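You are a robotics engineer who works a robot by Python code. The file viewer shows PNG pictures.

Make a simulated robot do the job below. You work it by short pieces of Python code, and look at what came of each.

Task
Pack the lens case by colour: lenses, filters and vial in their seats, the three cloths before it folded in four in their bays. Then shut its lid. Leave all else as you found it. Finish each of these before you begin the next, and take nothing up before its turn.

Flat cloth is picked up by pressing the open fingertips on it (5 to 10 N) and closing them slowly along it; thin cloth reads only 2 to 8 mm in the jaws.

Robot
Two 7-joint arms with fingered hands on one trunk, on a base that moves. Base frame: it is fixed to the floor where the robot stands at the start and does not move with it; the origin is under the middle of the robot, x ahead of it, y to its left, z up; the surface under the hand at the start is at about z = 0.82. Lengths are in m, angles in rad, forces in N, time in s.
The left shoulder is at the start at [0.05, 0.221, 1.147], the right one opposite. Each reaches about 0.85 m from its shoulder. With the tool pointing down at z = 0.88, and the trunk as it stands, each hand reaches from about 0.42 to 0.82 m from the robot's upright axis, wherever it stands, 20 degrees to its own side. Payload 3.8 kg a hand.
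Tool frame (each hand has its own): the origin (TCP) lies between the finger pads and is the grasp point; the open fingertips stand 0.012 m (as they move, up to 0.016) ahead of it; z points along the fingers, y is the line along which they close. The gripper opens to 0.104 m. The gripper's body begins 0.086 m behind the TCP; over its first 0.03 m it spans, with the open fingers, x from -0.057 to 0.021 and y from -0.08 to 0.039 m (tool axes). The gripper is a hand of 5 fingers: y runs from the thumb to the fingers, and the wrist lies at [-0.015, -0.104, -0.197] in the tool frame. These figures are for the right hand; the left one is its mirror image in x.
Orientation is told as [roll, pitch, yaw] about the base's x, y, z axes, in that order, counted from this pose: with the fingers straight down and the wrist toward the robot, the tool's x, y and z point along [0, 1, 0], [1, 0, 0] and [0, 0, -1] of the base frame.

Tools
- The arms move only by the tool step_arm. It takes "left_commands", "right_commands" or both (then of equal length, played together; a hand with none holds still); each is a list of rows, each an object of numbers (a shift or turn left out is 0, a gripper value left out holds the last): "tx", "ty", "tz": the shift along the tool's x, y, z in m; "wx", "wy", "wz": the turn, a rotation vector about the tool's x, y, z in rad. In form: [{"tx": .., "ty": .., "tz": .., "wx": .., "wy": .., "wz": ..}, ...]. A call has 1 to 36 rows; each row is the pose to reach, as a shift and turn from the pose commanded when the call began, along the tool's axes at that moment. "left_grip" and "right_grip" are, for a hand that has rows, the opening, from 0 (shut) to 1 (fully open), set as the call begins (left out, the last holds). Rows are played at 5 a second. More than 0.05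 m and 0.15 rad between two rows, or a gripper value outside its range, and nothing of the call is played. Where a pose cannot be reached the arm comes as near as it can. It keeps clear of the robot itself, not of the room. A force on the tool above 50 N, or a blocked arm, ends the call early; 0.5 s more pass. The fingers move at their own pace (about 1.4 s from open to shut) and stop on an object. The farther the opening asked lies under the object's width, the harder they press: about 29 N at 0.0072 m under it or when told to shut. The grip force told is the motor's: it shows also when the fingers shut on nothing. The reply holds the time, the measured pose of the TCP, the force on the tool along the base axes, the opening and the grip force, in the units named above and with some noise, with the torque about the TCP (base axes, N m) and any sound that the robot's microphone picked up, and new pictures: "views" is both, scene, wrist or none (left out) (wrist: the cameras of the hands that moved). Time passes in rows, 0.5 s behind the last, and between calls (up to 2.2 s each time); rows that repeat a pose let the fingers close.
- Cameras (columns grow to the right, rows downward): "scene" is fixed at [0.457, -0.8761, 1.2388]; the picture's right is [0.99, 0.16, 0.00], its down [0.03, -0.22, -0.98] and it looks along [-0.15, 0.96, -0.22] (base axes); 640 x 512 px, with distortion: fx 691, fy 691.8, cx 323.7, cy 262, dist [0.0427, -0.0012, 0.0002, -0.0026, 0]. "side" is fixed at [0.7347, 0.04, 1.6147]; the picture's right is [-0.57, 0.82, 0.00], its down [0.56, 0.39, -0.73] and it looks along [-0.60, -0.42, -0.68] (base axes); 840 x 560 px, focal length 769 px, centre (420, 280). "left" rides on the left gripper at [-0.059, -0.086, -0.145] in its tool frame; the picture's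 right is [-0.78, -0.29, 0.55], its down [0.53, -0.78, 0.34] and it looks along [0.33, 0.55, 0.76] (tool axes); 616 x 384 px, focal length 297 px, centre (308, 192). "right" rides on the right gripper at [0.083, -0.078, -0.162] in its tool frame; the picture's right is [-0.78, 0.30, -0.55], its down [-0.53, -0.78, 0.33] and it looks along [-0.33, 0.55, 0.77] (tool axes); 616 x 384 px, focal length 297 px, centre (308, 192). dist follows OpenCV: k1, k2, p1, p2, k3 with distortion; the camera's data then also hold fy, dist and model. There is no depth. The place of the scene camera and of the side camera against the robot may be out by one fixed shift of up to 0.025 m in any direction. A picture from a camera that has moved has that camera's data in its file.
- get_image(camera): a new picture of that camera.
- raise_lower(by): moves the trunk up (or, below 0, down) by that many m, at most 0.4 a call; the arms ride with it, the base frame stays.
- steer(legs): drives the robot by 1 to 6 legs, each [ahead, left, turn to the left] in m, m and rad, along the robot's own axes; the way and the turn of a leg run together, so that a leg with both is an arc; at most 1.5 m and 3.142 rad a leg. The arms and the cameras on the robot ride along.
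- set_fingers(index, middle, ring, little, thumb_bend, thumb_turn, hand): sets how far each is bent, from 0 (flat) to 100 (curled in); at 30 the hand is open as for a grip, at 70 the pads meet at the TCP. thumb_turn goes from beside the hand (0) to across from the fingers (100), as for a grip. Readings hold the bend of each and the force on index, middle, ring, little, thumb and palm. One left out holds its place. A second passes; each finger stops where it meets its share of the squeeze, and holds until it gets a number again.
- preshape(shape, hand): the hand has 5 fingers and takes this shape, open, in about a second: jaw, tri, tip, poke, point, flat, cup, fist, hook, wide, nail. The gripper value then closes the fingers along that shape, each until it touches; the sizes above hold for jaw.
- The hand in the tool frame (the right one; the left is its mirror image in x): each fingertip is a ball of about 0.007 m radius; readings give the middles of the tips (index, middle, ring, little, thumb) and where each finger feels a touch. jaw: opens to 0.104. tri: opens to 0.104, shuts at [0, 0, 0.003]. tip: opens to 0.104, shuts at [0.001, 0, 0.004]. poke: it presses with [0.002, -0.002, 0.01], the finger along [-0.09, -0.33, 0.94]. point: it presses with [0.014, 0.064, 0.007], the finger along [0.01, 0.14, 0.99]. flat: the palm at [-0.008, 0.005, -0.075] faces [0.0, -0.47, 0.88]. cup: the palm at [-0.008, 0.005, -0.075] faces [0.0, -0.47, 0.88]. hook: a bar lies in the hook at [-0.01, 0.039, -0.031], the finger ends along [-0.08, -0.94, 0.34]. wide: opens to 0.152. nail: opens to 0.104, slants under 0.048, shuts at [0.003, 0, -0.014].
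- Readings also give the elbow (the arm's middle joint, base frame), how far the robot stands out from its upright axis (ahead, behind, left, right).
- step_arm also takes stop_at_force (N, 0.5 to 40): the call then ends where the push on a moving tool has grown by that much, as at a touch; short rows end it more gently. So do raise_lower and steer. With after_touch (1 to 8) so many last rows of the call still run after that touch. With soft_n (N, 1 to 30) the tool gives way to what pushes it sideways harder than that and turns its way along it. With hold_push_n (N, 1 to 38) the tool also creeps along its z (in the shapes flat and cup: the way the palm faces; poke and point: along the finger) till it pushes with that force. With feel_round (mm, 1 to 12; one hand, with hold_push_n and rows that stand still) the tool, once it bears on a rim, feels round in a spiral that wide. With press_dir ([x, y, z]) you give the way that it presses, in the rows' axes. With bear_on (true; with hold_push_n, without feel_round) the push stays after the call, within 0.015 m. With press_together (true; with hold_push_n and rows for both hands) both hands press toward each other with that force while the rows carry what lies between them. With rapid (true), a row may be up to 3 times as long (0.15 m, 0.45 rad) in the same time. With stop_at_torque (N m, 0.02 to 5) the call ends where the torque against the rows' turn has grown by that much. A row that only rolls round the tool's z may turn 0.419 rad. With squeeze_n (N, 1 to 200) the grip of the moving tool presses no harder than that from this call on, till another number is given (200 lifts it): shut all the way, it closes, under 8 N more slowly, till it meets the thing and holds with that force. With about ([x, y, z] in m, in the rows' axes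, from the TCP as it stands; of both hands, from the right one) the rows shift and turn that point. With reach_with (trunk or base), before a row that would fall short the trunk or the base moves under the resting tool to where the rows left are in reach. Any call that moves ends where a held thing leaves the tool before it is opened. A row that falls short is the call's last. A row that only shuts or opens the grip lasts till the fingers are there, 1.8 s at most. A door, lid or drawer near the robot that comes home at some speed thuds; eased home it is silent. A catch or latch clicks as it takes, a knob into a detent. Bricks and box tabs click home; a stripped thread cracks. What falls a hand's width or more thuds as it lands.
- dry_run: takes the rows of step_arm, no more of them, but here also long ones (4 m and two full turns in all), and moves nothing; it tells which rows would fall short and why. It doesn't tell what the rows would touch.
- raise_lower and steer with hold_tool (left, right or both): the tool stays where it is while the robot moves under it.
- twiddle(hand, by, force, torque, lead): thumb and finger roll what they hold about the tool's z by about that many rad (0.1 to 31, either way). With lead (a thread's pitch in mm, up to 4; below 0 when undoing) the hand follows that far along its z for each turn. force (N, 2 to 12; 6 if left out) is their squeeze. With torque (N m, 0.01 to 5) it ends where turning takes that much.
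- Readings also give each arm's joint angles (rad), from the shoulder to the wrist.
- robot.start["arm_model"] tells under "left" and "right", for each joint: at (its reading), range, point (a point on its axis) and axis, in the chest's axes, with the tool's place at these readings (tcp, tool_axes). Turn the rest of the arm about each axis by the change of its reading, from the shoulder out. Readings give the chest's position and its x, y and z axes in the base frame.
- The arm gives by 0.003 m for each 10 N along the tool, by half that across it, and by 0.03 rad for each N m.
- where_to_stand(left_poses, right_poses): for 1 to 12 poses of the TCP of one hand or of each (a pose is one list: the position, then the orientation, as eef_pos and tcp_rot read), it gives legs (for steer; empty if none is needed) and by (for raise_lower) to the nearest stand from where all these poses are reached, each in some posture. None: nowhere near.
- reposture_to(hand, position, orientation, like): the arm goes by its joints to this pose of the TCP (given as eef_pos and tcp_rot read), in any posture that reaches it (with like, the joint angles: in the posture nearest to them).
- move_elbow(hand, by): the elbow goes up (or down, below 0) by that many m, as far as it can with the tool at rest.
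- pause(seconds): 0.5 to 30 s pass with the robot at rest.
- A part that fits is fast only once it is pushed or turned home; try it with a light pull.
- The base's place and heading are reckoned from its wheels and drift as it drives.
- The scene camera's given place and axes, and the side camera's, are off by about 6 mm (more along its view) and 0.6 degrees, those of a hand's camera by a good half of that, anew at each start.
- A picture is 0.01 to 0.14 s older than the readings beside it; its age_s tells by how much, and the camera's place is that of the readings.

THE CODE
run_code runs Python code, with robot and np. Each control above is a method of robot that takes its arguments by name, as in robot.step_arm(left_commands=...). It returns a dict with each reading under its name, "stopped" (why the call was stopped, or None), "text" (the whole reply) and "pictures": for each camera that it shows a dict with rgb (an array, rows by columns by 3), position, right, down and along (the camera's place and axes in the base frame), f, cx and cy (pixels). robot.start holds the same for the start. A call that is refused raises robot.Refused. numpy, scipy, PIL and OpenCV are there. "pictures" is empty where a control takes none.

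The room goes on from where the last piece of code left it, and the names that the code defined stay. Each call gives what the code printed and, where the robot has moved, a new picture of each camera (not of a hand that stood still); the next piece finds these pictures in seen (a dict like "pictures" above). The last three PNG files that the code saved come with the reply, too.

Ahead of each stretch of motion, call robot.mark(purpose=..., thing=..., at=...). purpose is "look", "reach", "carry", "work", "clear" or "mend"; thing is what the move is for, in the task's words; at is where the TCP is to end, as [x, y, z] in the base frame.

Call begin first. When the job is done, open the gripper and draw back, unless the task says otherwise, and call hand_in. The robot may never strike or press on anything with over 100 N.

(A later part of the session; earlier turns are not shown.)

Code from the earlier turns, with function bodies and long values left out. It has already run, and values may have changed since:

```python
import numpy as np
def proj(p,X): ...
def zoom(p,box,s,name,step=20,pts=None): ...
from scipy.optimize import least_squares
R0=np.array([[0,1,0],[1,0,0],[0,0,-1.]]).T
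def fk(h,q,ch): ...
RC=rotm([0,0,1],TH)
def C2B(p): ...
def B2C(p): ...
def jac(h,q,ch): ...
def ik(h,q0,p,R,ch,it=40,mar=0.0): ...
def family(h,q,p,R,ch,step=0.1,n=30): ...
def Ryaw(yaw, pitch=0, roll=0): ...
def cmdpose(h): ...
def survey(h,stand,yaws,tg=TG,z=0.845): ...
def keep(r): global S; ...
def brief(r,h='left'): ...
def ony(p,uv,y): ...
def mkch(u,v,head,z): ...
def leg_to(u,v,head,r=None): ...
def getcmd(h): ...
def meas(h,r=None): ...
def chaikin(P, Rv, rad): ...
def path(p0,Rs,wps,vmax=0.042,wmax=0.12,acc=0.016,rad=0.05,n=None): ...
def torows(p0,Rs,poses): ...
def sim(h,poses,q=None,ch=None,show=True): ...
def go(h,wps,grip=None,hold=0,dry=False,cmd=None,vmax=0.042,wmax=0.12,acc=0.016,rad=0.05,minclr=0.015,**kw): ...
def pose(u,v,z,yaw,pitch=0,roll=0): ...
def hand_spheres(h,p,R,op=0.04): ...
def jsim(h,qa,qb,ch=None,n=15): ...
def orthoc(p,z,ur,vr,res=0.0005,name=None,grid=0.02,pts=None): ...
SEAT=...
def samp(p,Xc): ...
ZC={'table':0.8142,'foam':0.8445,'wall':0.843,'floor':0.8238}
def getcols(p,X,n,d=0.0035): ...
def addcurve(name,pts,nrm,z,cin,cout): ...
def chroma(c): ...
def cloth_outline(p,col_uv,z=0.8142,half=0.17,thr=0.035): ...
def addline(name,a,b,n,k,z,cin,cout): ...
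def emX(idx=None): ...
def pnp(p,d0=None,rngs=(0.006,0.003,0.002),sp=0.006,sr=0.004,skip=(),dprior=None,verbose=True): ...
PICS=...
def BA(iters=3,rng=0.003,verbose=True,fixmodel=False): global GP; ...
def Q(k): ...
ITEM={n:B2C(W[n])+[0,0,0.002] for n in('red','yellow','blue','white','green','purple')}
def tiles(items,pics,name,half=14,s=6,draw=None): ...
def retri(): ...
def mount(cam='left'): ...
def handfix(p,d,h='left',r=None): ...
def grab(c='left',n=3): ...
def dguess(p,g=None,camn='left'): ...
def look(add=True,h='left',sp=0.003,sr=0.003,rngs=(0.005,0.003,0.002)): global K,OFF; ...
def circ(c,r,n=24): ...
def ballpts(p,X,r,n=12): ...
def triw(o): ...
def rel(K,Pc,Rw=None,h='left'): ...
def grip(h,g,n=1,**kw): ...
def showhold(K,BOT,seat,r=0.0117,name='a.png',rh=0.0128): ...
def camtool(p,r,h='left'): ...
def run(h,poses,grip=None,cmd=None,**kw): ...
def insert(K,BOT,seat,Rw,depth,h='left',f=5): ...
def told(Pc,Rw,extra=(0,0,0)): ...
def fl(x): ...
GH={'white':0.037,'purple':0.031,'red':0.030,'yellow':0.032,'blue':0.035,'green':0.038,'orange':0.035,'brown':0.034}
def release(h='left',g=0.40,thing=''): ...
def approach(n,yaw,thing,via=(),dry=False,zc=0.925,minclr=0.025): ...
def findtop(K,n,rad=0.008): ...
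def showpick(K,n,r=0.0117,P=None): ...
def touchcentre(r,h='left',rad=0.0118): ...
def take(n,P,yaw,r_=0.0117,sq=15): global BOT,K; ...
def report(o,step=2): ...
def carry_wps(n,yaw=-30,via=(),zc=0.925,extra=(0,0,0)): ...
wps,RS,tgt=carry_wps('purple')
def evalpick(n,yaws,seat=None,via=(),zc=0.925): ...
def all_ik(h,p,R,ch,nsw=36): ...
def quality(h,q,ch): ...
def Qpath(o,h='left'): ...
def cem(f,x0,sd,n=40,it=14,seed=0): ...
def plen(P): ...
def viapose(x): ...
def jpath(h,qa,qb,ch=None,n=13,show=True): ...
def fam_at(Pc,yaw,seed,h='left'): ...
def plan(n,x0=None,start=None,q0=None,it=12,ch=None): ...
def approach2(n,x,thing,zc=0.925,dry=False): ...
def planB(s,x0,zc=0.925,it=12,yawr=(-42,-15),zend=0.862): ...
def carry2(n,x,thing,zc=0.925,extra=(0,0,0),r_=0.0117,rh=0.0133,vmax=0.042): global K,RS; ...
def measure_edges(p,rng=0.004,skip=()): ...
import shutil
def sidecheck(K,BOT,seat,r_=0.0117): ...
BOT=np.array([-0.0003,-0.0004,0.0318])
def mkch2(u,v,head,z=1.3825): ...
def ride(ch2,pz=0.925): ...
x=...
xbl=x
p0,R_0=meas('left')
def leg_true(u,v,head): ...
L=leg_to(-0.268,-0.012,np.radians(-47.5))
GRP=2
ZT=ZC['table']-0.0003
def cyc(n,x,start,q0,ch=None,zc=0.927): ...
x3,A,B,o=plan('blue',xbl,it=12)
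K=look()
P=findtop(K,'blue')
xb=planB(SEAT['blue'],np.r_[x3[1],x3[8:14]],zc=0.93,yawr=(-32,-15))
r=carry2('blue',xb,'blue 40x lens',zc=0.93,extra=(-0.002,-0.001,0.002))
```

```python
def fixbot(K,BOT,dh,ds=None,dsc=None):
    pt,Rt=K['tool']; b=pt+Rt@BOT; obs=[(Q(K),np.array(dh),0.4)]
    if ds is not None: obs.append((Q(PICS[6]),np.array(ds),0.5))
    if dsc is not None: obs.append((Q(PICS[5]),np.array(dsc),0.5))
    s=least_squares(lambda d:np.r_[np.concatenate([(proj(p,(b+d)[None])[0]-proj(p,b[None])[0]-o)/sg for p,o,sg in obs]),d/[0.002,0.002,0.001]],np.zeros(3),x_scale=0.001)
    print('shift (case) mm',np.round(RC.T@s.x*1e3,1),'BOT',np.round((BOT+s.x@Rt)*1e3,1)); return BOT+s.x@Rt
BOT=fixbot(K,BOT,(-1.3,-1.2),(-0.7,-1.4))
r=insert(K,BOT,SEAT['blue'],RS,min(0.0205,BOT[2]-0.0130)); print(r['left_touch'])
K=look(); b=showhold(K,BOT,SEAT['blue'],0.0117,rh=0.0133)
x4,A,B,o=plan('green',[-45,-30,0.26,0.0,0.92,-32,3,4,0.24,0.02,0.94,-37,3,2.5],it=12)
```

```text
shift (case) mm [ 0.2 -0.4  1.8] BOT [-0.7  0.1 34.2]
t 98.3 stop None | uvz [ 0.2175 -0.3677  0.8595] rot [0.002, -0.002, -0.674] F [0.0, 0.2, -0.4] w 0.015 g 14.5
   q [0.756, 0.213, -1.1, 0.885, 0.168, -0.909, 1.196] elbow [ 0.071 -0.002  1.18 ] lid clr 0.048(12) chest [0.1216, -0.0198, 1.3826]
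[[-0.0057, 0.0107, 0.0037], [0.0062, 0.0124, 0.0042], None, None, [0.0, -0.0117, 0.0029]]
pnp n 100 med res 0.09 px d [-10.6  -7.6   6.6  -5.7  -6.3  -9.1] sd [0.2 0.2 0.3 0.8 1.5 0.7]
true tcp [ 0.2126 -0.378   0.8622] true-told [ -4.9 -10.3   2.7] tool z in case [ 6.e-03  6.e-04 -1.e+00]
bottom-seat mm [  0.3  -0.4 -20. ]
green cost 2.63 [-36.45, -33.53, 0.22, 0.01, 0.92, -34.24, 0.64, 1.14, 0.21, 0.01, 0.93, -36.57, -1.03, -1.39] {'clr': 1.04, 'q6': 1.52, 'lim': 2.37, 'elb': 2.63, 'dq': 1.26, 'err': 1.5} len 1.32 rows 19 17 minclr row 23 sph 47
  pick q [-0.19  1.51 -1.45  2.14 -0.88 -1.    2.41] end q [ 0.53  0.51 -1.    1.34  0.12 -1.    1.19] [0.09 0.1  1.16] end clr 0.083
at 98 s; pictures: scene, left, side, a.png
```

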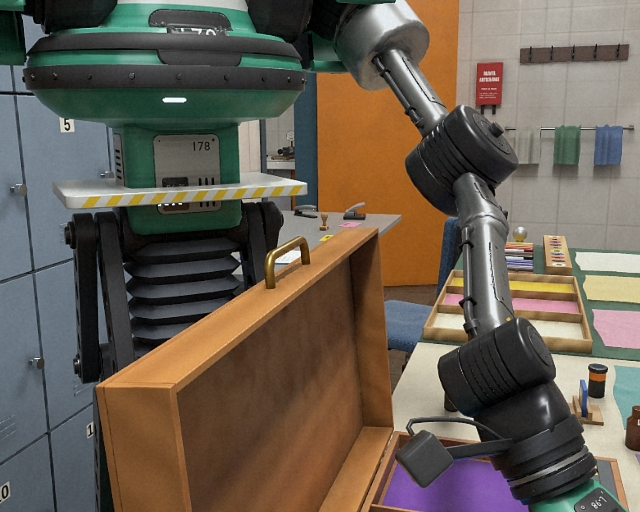

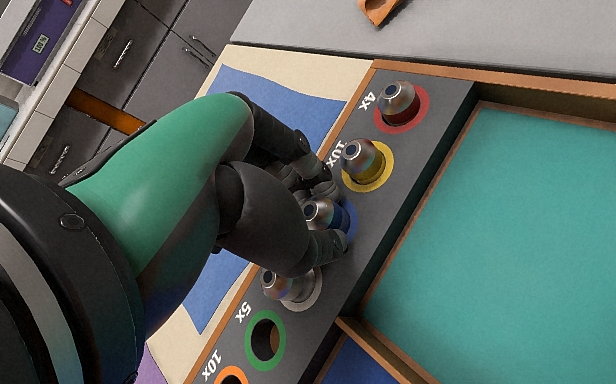

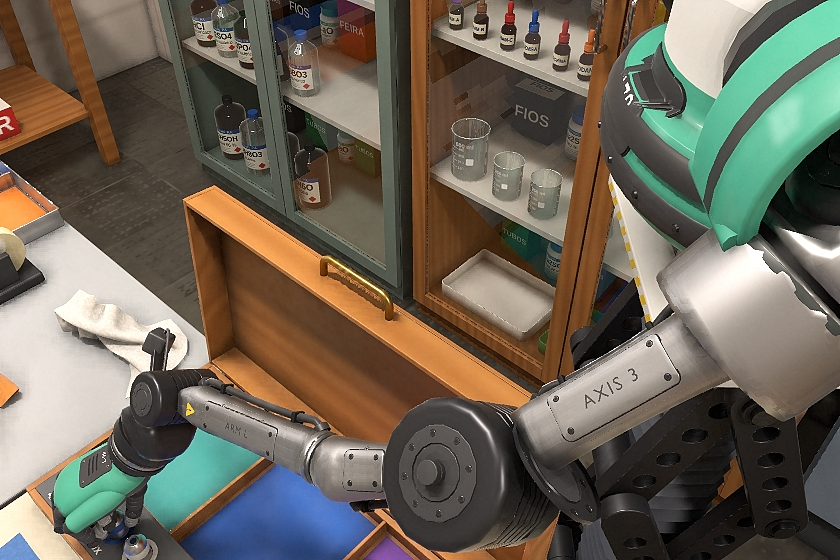

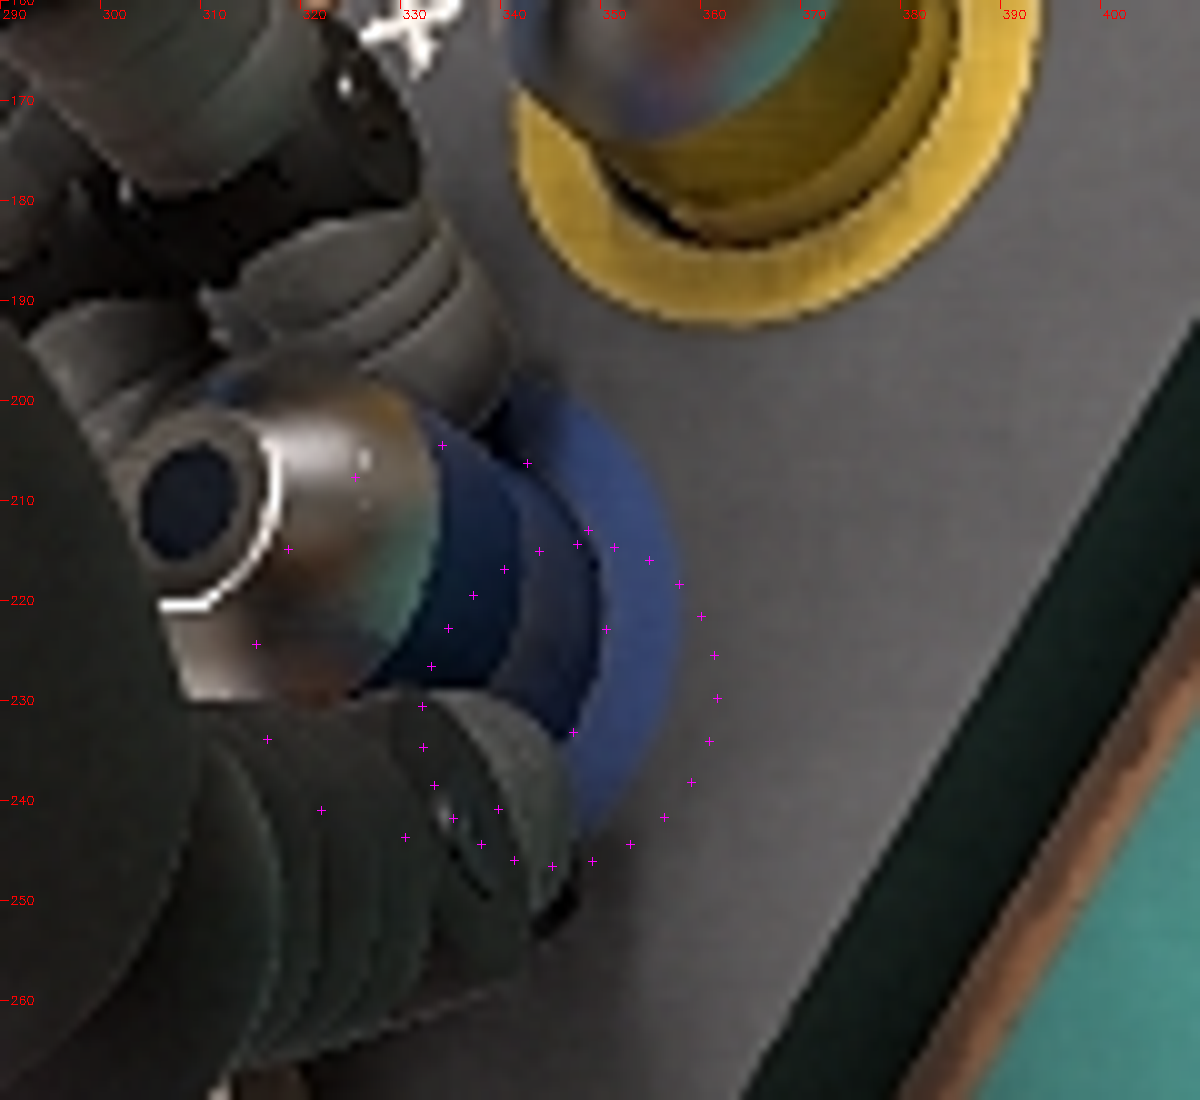

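```python
release(g=0.38,thing='blue 40x lens')
approach2('green',x4,'green 5x eyepiece lens',zc=0.927)
K=look(); P=findtop(K,'green'); showpick(K,'green',0.0115)
```

```text
t 100.0 stop None | uvz [ 0.2176 -0.3675  0.8598] rot [0.002, -0.002, -0.674] F [0.0, 0.2, 0.4] w 0.0403 g 0.0
   q [0.756, 0.215, -1.1, 0.887, 0.168, -0.911, 1.196] elbow [ 0.071 -0.002  1.18 ] lid clr 0.049(12) chest [0.1216, -0.0197, 1.3826]
   tips [[-0.0085, 0.0263, 0.0043], [0.0085, 0.0268, 0.004], [0.0255, -0.0067, -0.056], [0.0371, -0.0081, -0.0615], [-0.0003, -0.0282, 0.0029]] ff [0.0, 0.0, 0.0, 0.0, 0.0, 0.0]
t 104.4 stop None | uvz [0.0503 0.1531 0.9006] rot [-0.002, 0.003, -0.751] F [-0.1, 0.1, 0.1] w 0.0455 g 0.1
   q [-0.187, 1.656, -1.471, 2.297, -0.873, -1.019, 2.41] elbow [0.119 0.325 1.378] lid clr 0.108(47) chest [0.1215, -0.0195, 1.3822]
   sim q [-0.198  1.654 -1.461  2.296 -0.876 -1.026  2.411] rows 19
pnp n 27 med res 0.11 px d [ 2.1 -3.1  3.5 -4.9 -3.  -6.4] sd [0.6 1.1 1.1 2.9 2.7 1.8]
true tcp [0.0565 0.1488 0.8999] true-told [ 6.2 -4.3 -0.7] tool z in case [-3.3e-03  7.0e-04 -1.0e+00]
top [0.0551 0.1479 0.8709] shift mm [0.6 1.3 0. ] size mm [15.8 15.8]
at 104 s; pictures: scene, left, side, a.png
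```

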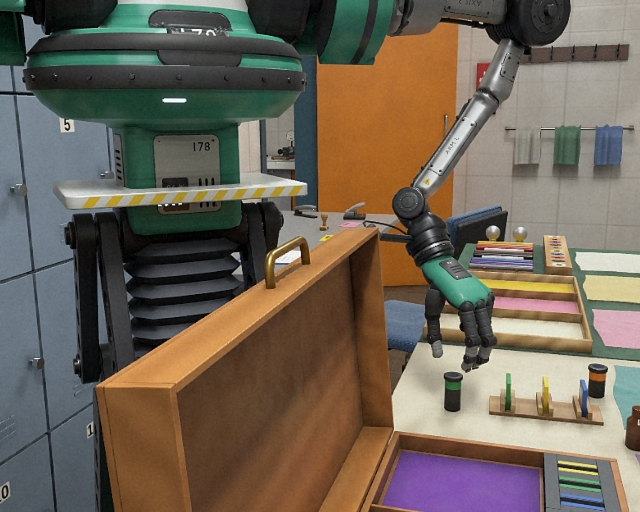

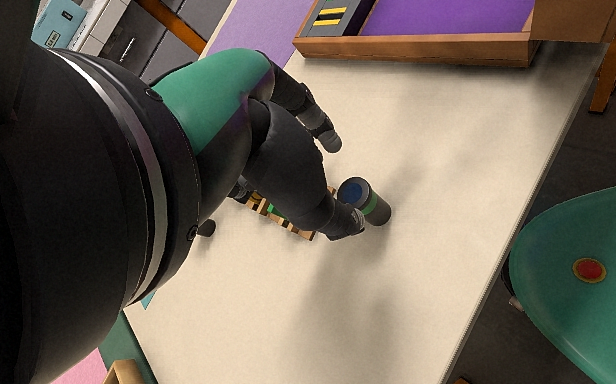

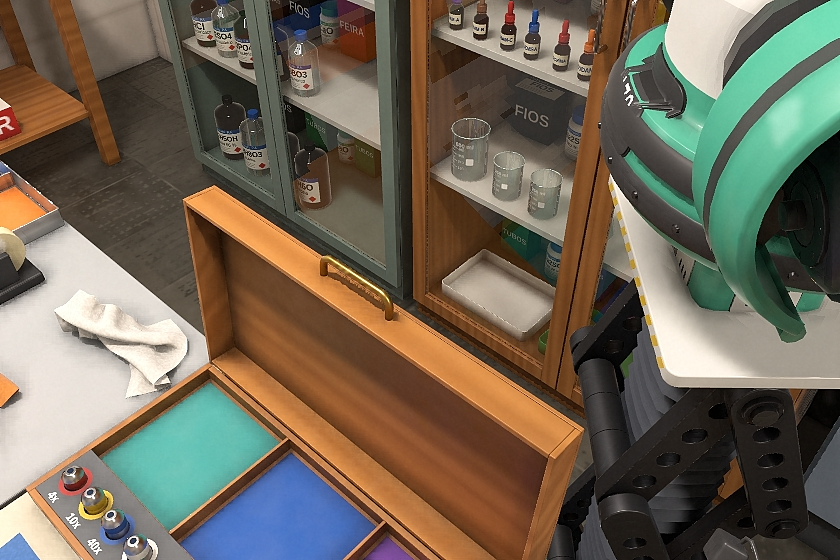

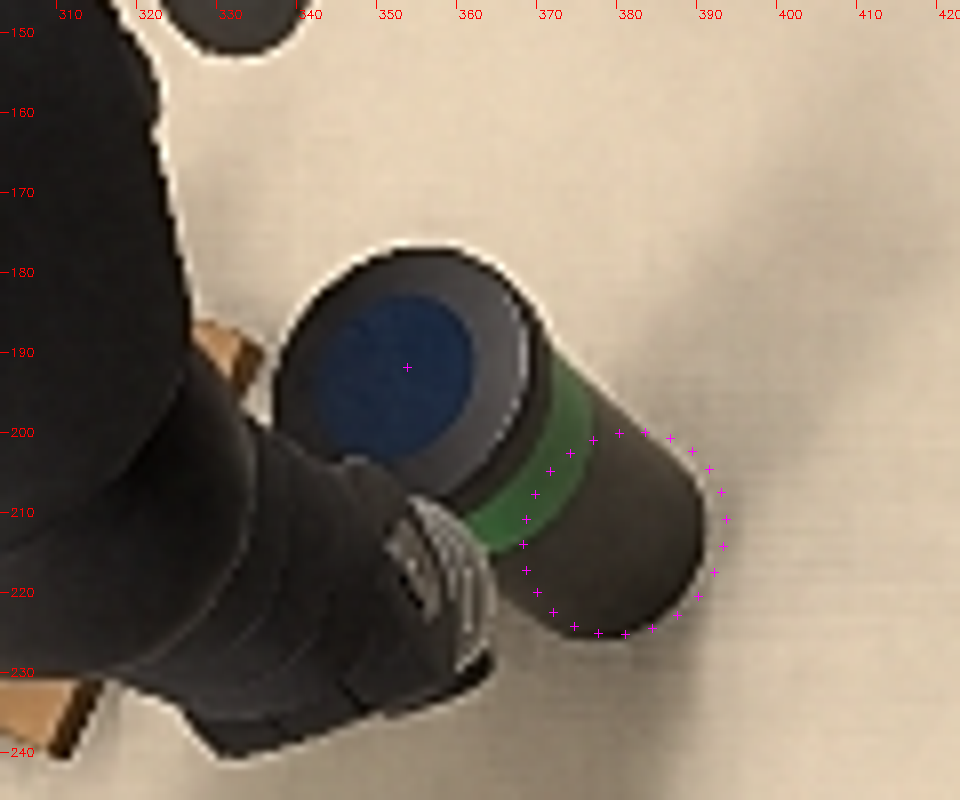

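```python
r=take('green',P+[0.0004,0,-0.001],x4[0],0.0115); shutil.copy('a.png','b.png')
assert r['left_width']>0.008
BOT=BOT-[0,0,0.0012]
xb=planB(SEAT['green'],np.r_[x4[1],x4[8:14]],zc=0.93,yawr=(-30,-10))
r=carry2('green',xb,'green 5x eyepiece lens',zc=0.93,extra=(-0.001,-0.001,0.0015),r_=0.0115,rh=0.0128); print(r['left_fingertips'],r['left_finger forces'],touchcentre(r,rad=0.0115),BOT)
```

```text
t 105.6 stop None | uvz [0.0493 0.1518 0.8569] rot [-0.002, 0.003, -0.751] F [0.2, -0.2, 0.2] w 0.0455 g 0.0
   q [-0.182, 1.51, -1.457, 2.147, -0.869, -1.0, 2.398] elbow [0.112 0.328 1.336] lid clr 0.106(47) chest [0.1216, -0.0195, 1.3822]
   sim q [-0.179  1.508 -1.462  2.143 -0.872 -1.002  2.4  ] rows 4
t 107.3 stop None | uvz [0.0492 0.152  0.8572] rot [-0.002, 0.003, -0.751] F [0.0, -0.2, 0.4] w 0.0185 g 3.1
   q [-0.182, 1.511, -1.457, 2.147, -0.867, -1.0, 2.396] elbow [0.112 0.328 1.336] lid clr 0.107(47) chest [0.1216, -0.0195, 1.3822]
   tips [[-0.0089, 0.013, 0.0033], [0.0088, 0.0156, 0.0047], [0.025, -0.007, -0.0552], [0.0365, -0.008, -0.0621], [-0.0001, -0.0206, 0.0036]] ff [0.6, 0.1, 0.0, 0.0, 0.4, 0.0]
pnp n 5 med res 0.14 px d [ 1.4 -5.3  4.4 -5.6 -2.9 -5.6] sd [0.8 3.  3.  3.  3.  2.6]
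true tcp [0.0551 0.1454 0.8575] true-told [ 5.9 -6.6  0.3] tool z in case [-0.0033  0.     -1.    ]
bottom in tool (if unmoved) [ 2.3 -1.1 39.4] touch centre None [[-0.0046, 0.008, 0.0044], None, None, None, [0.0005, -0.0124, 0.0029]]
cost 1.22 [-30.0, 0.19, 0.03, 0.93, -34.88, -0.69, -1.76] {'clr': 1.0, 'q6': 1.62, 'lim': 2.4, 'elb': 3.94, 'dq': 1.5, 'err': 1.49} len 0.61 rows 17 minclr row 5 sph 47 end q [ 0.55  0.5  -1.02  1.33  0.11 -1.03  1.25] [0.09 0.09 1.16] end clr 0.085
t 111.2 stop None | uvz [ 0.2163 -0.283   0.8956] rot [-0.002, -0.002, -0.639] F [-0.1, 0.2, 0.0] w 0.0161 g 10.5
   q [0.586, 0.55, -1.031, 1.44, 0.169, -1.114, 1.25] elbow [0.105 0.1   1.173] lid clr 0.088(47) chest [0.1217, -0.0193, 1.3824]
   sim q [ 0.556  0.534 -0.981  1.44   0.149 -1.12   1.218] rows 17
pnp n 172 med res 0.09 px d [-8.9 -7.5  5.4 -5.4 -1.7 -8.1] sd [0.2 0.3 0.2 0.8 1.  0.6]
true tcp [ 0.2124 -0.2929  0.8966] true-told [ -3.8 -10.    1. ] tool z in case [-7.0e-04 -3.2e-03 -1.0e+00]
bottom-seat mm [ 0.8 -0.4 10.3]
[[-0.0039, 0.008, 0.0031], [0.0089, 0.0105, 0.0032], None, None, [0.0021, -0.011, 0.0034]]
[[-0.0071, 0.0097, 0.0035], [0.0088, 0.0156, 0.0047], [0.0256, -0.0038, -0.0661], [0.0376, -0.005, -0.071], [0.0003, -0.0167, 0.0035]] [2.1, 8.0, 0.0, 0.1, 9.4, 0.0] [4.39593532e-03 9.04063213e-05 3.23333333e-03] [ 0.00227107 -0.00105539  0.03823294]
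at 111 s; pictures: scene, left, side, b.png, a.png
```

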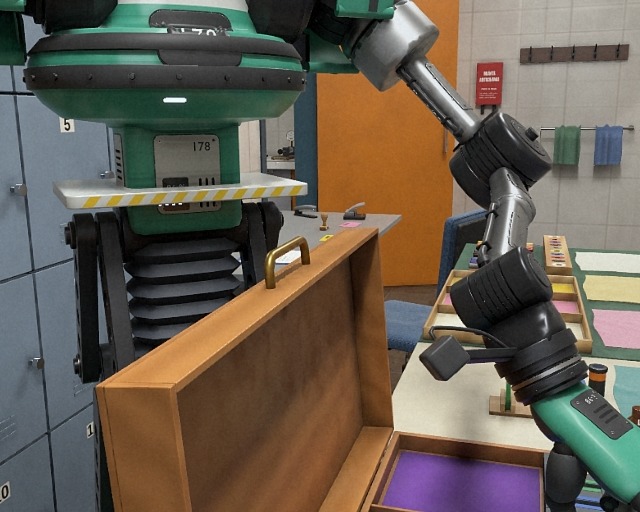

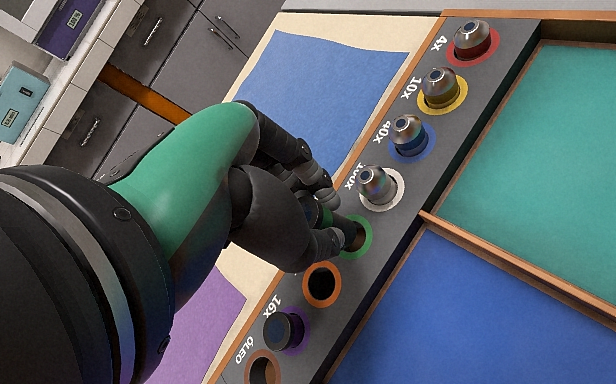

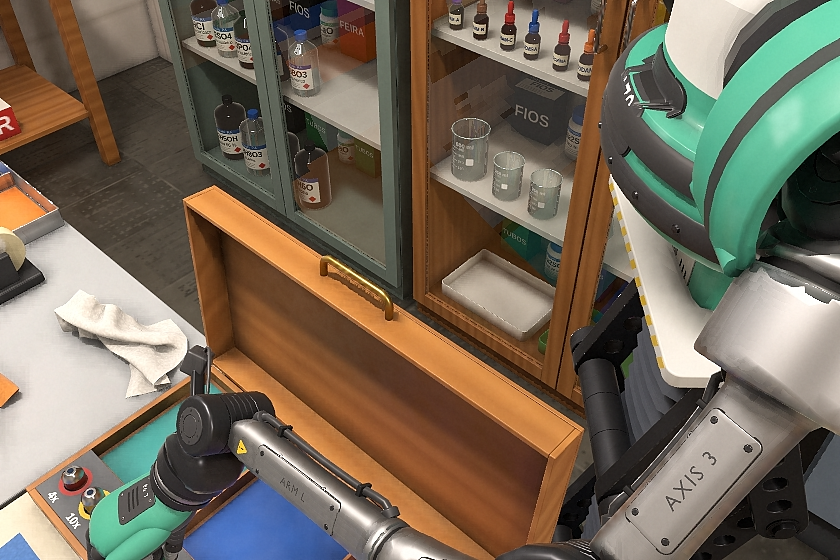

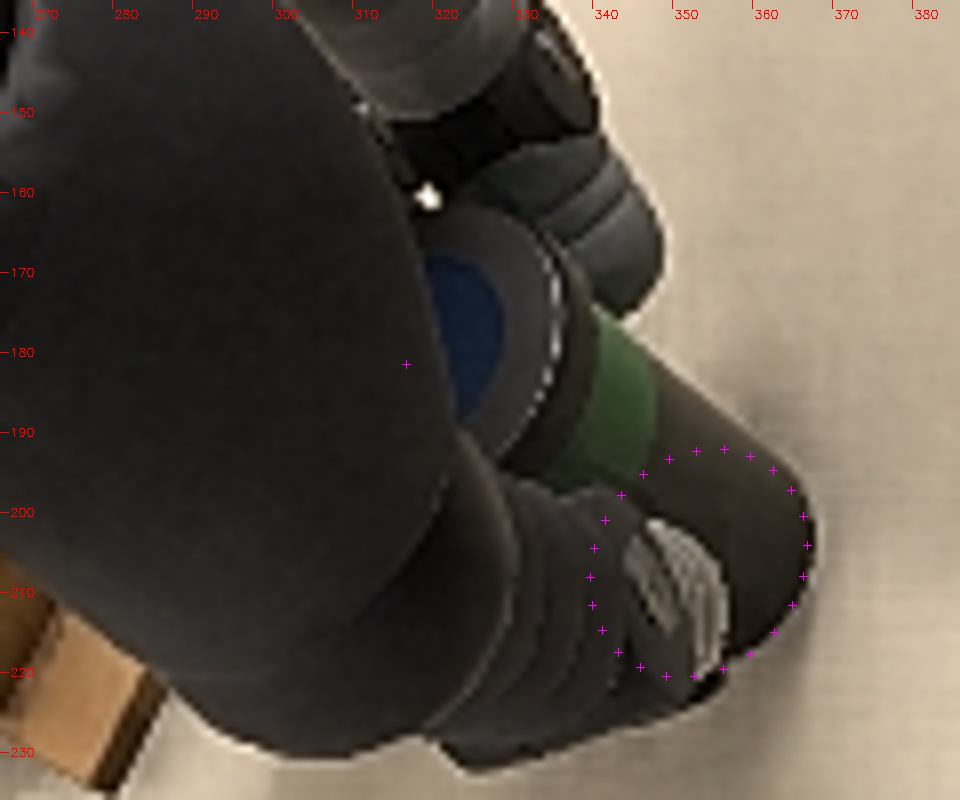

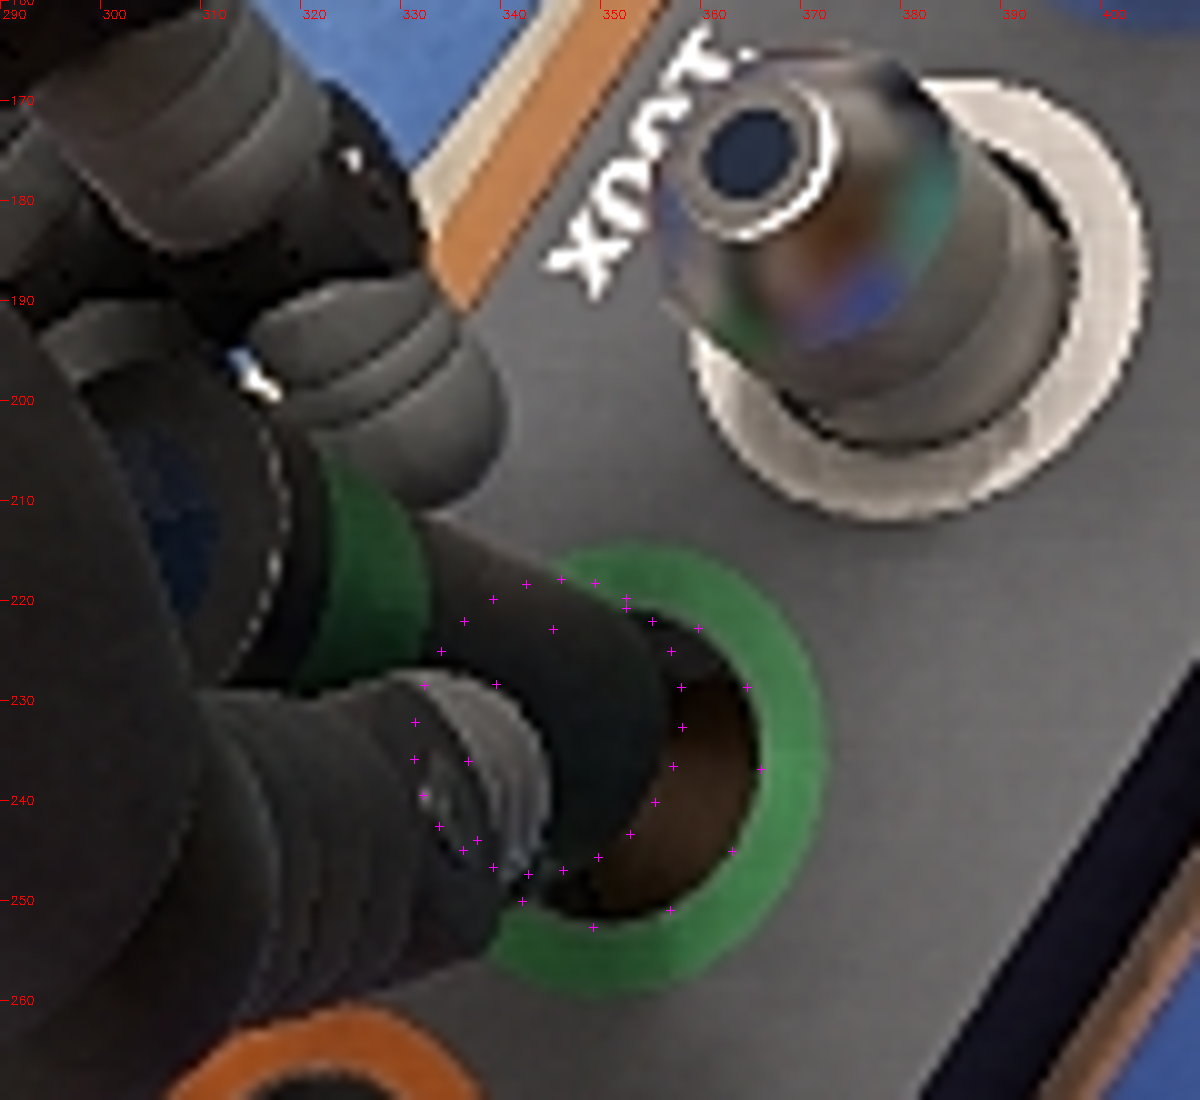

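```python
K=look(False); pt,Rt=K['tool']; q=Q(K)
def bright(p,g=0.5):
    p=dict(p); p['rgb']=(255*(np.asarray(p['rgb'])/255.)**g).astype(np.uint8); p.pop('_f',None); return p
B2=np.array([0.0035,-0.0008,0.0382]); b=B2C(pt+Rt@B2); top=B2C(pt+Rt@(B2-[0,0,0.052]))
zoom(bright(q),(290,180,385,265),13,'a.png',10,np.vstack([proj(q,C2B(circ(b,0.0112))),proj(q,C2B(circ(top,0.0135))),proj(q,C2B(circ(SEAT['green'],0.0123,12)))])); print((b-SEAT['green'])*1e3)
```

```text
pnp n 173 med res 0.09 px d [-8.9 -7.5  5.4 -5.4 -1.6 -8.1] sd [0.2 0.3 0.2 0.8 1.  0.6]
true tcp [ 0.2124 -0.2929  0.8966] true-told [ -3.8 -10.    1. ] tool z in case [-7.0e-04 -3.1e-03 -1.0e+00]
[ 1.67324403  0.54339577 10.35594319]
at 111 s; pictures: a.png
```

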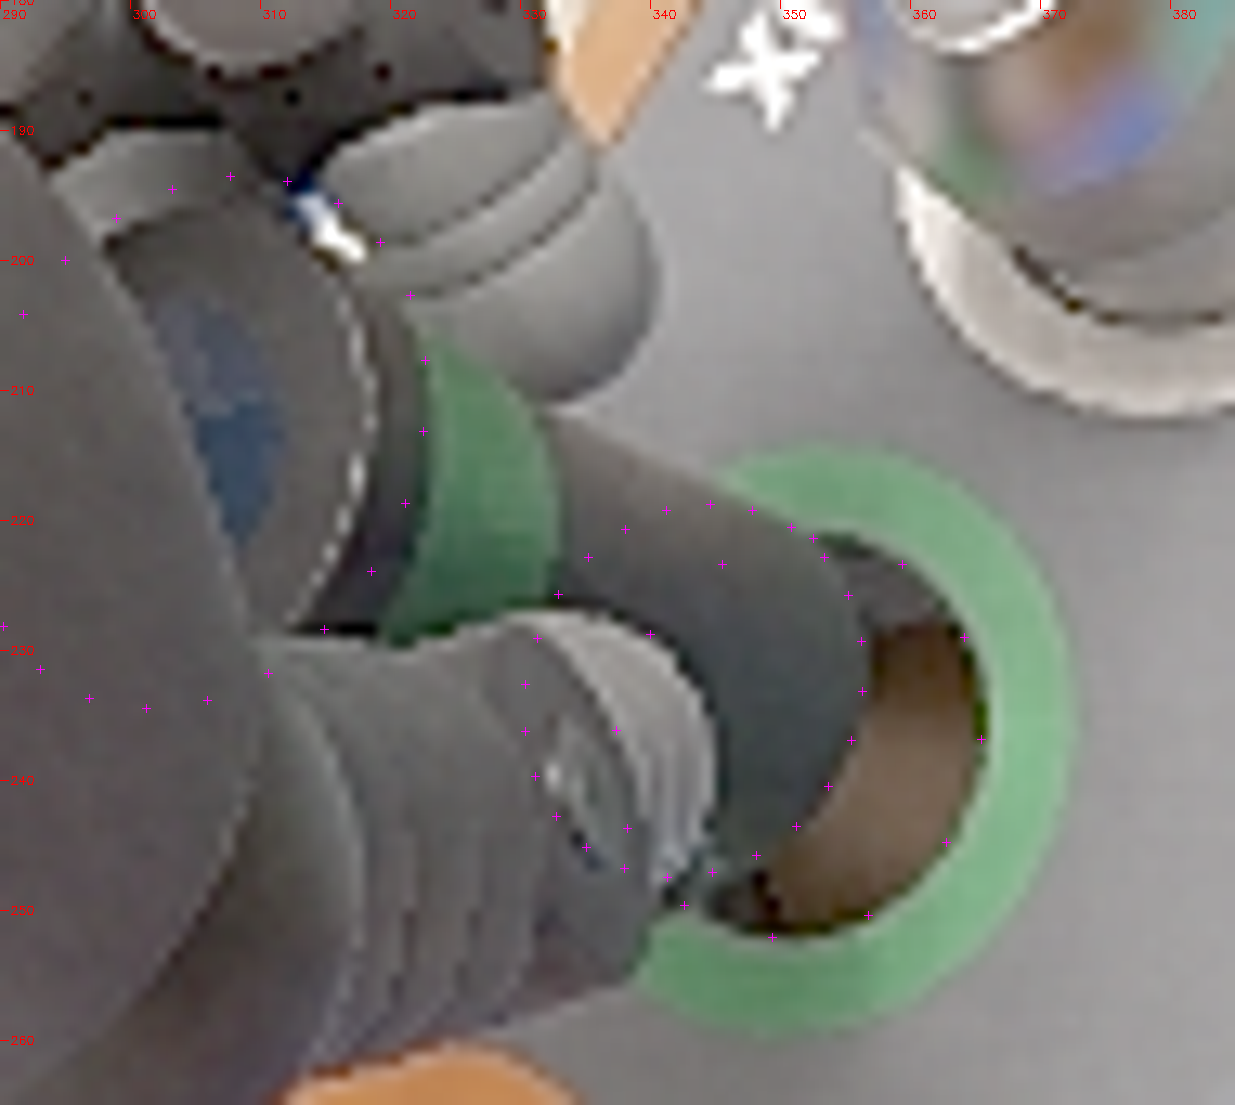

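```python
BOT=np.array([0.0035,-0.0009,0.0382])
r=insert(K,BOT,SEAT['green'],RS,0.0205); print(r['left_touch'])
K=look(); b=showhold(K,BOT,SEAT['green'],0.0112,rh=0.0124)
x5,A,B,o=plan('orange',[0,-12,0.24,0.04,0.93,-8,0,0,0.23,0.04,0.94,-8,0,0],it=10)
```

```text
t 113.7 stop None | uvz [ 0.215  -0.2836  0.8643] rot [-0.002, -0.002, -0.639] F [0.4, -0.1, -0.2] w 0.0164 g 10.7
   q [0.569, 0.501, -1.042, 1.332, 0.126, -1.037, 1.271] elbow [0.095 0.092 1.165] lid clr 0.085(47) chest [0.1215, -0.0196, 1.3824]
[[-0.0034, 0.0071, 0.0028], [0.0076, 0.0114, 0.0026], None, None, [0.0023, -0.0111, 0.0025]]
pnp n 119 med res 0.08 px d [-9.3 -7.9  5.2 -4.8 -3.6 -7.7] sd [0.3 0.3 0.2 0.8 1.3 0.6]
true tcp [ 0.2112 -0.2938  0.8653] true-told [ -3.9 -10.2   1. ] tool z in case [ 0.0011 -0.0024 -1.    ]
bottom-seat mm [  0.4  -0.3 -20.9]
orange cost 2.83 [9.75, -6.79, 0.27, 0.1, 0.92, -19.97, -12.2, 1.33, 0.23, 0.02, 0.94, 2.36, -2.2, -2.39] {'clr': 1.6, 'q6': 1.18, 'lim': 1.0, 'elb': 4.07, 'dq': 1.12, 'err': 1.49} len 1.42 rows 19 17 minclr row 35 sph 27
  pick q [ 0.16  1.63 -1.54  1.81 -0.24 -0.73  2.75] end q [ 0.62  0.56 -1.19  1.4   0.15 -1.31  1.72] [0.11 0.1  1.18] end clr 0.072
at 114 s; pictures: scene, left, side, a.png
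```

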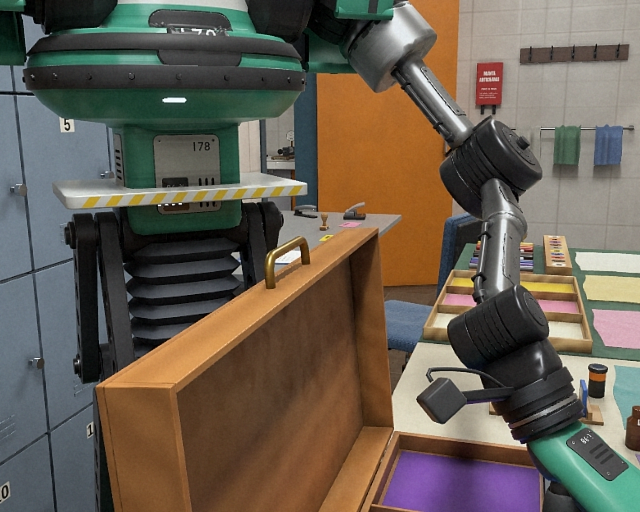

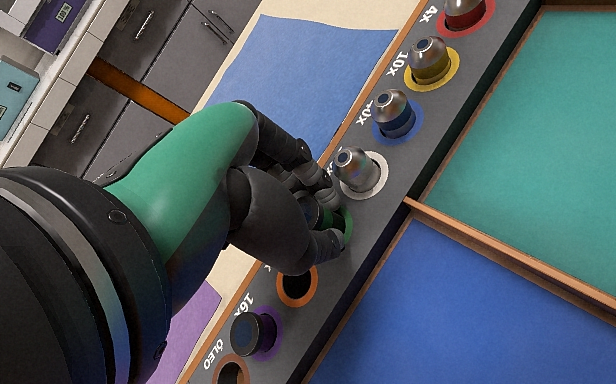

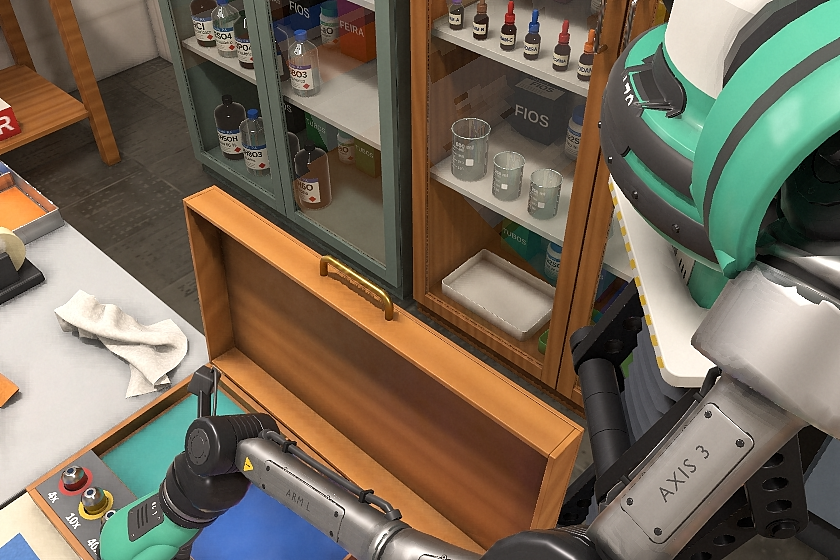

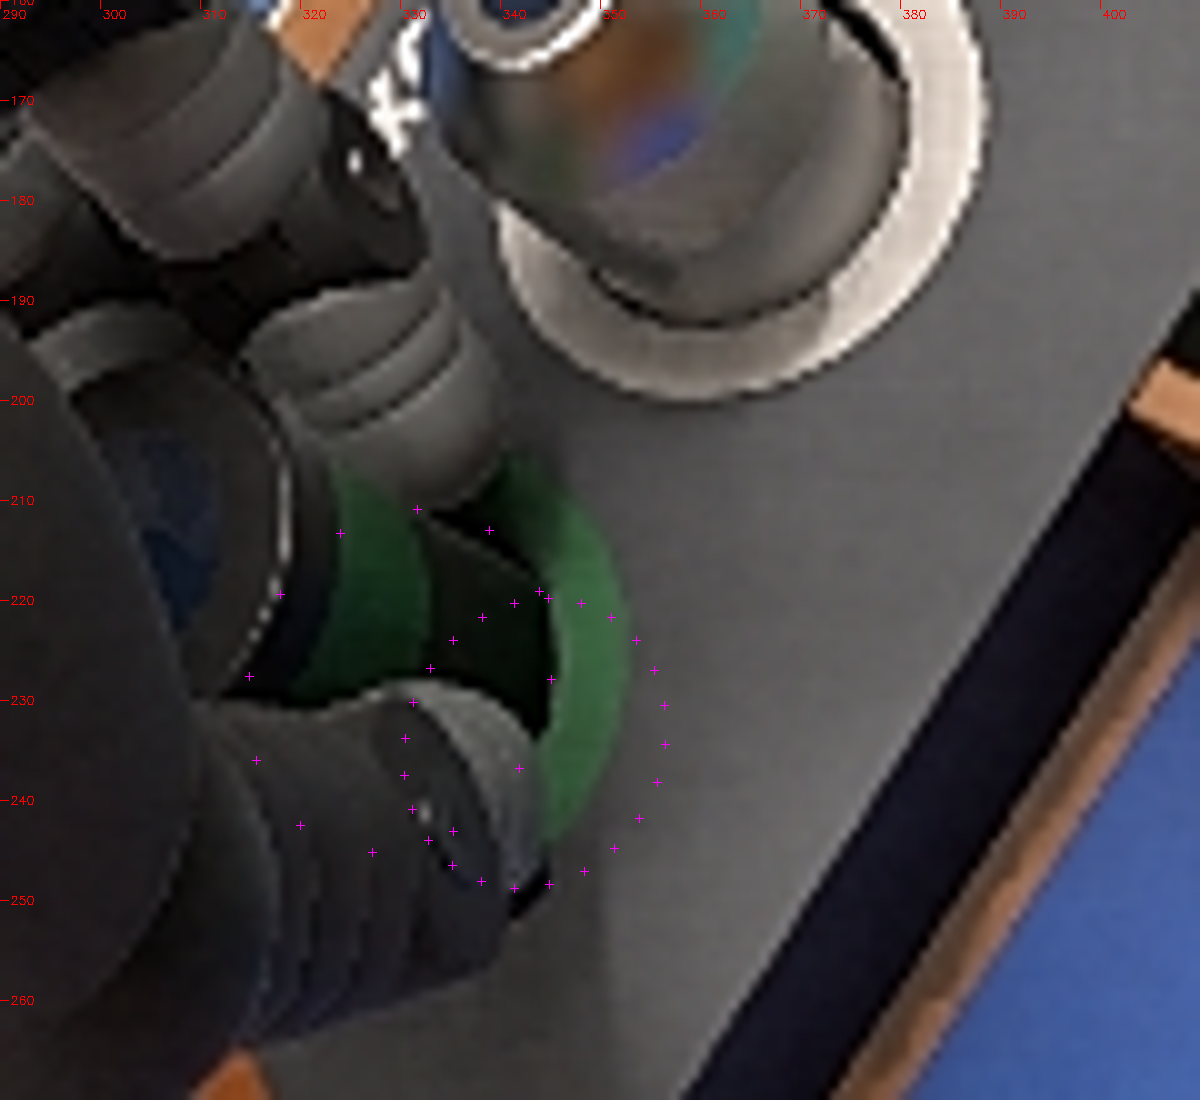

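```python
release(g=0.40,thing='green 5x eyepiece lens')
approach2('orange',x5,'orange 10x eyepiece lens',zc=0.927)
K=look(); P=findtop(K,'orange'); showpick(K,'orange',0.0112)
```

```text
t 115.6 stop None | uvz [ 0.215  -0.2837  0.8647] rot [-0.002, -0.002, -0.637] F [-0.1, -0.2, 0.0] w 0.0409 g 0.0
   q [0.569, 0.503, -1.042, 1.335, 0.126, -1.038, 1.269] elbow [0.095 0.092 1.165] lid clr 0.085(47) chest [0.1216, -0.0196, 1.3824]
   tips [[-0.0089, 0.028, 0.0031], [0.009, 0.0285, 0.0041], [0.0245, -0.0071, -0.0558], [0.0356, -0.008, -0.0621], [0.0011, -0.0283, 0.0031]] ff [0.0, 0.0, 0.0, 0.0, 0.1, 0.1]
t 119.7 stop None | uvz [0.2475 0.262  0.8944] rot [0.0, -0.002, 0.056] F [-0.1, -0.3, 0.3] w 0.0448 g 0.1
   q [0.192, 1.773, -1.543, 1.948, -0.204, -0.728, 2.717] elbow [0.114 0.329 1.412] lid clr 0.215(0) chest [0.1218, -0.0196, 1.3822]
   sim q [ 0.168  1.773 -1.523  1.945 -0.208 -0.725  2.726] rows 18
pnp n 14 med res 0.11 px d [ 1.8 -8.7  4.2 -1.9 -6.  -6.1] sd [1.5 1.2 2.5 3.  2.9 2.6]
true tcp [0.2539 0.2553 0.8944] true-told [ 6.4 -6.7  0. ] tool z in case [ 2.2e-03  3.0e-04 -1.0e+00]
top [0.2548 0.2547 0.8643] shift mm [2.  2.2 0. ] size mm [16.  16.2]
at 120 s; pictures: scene, left, side, a.png
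```

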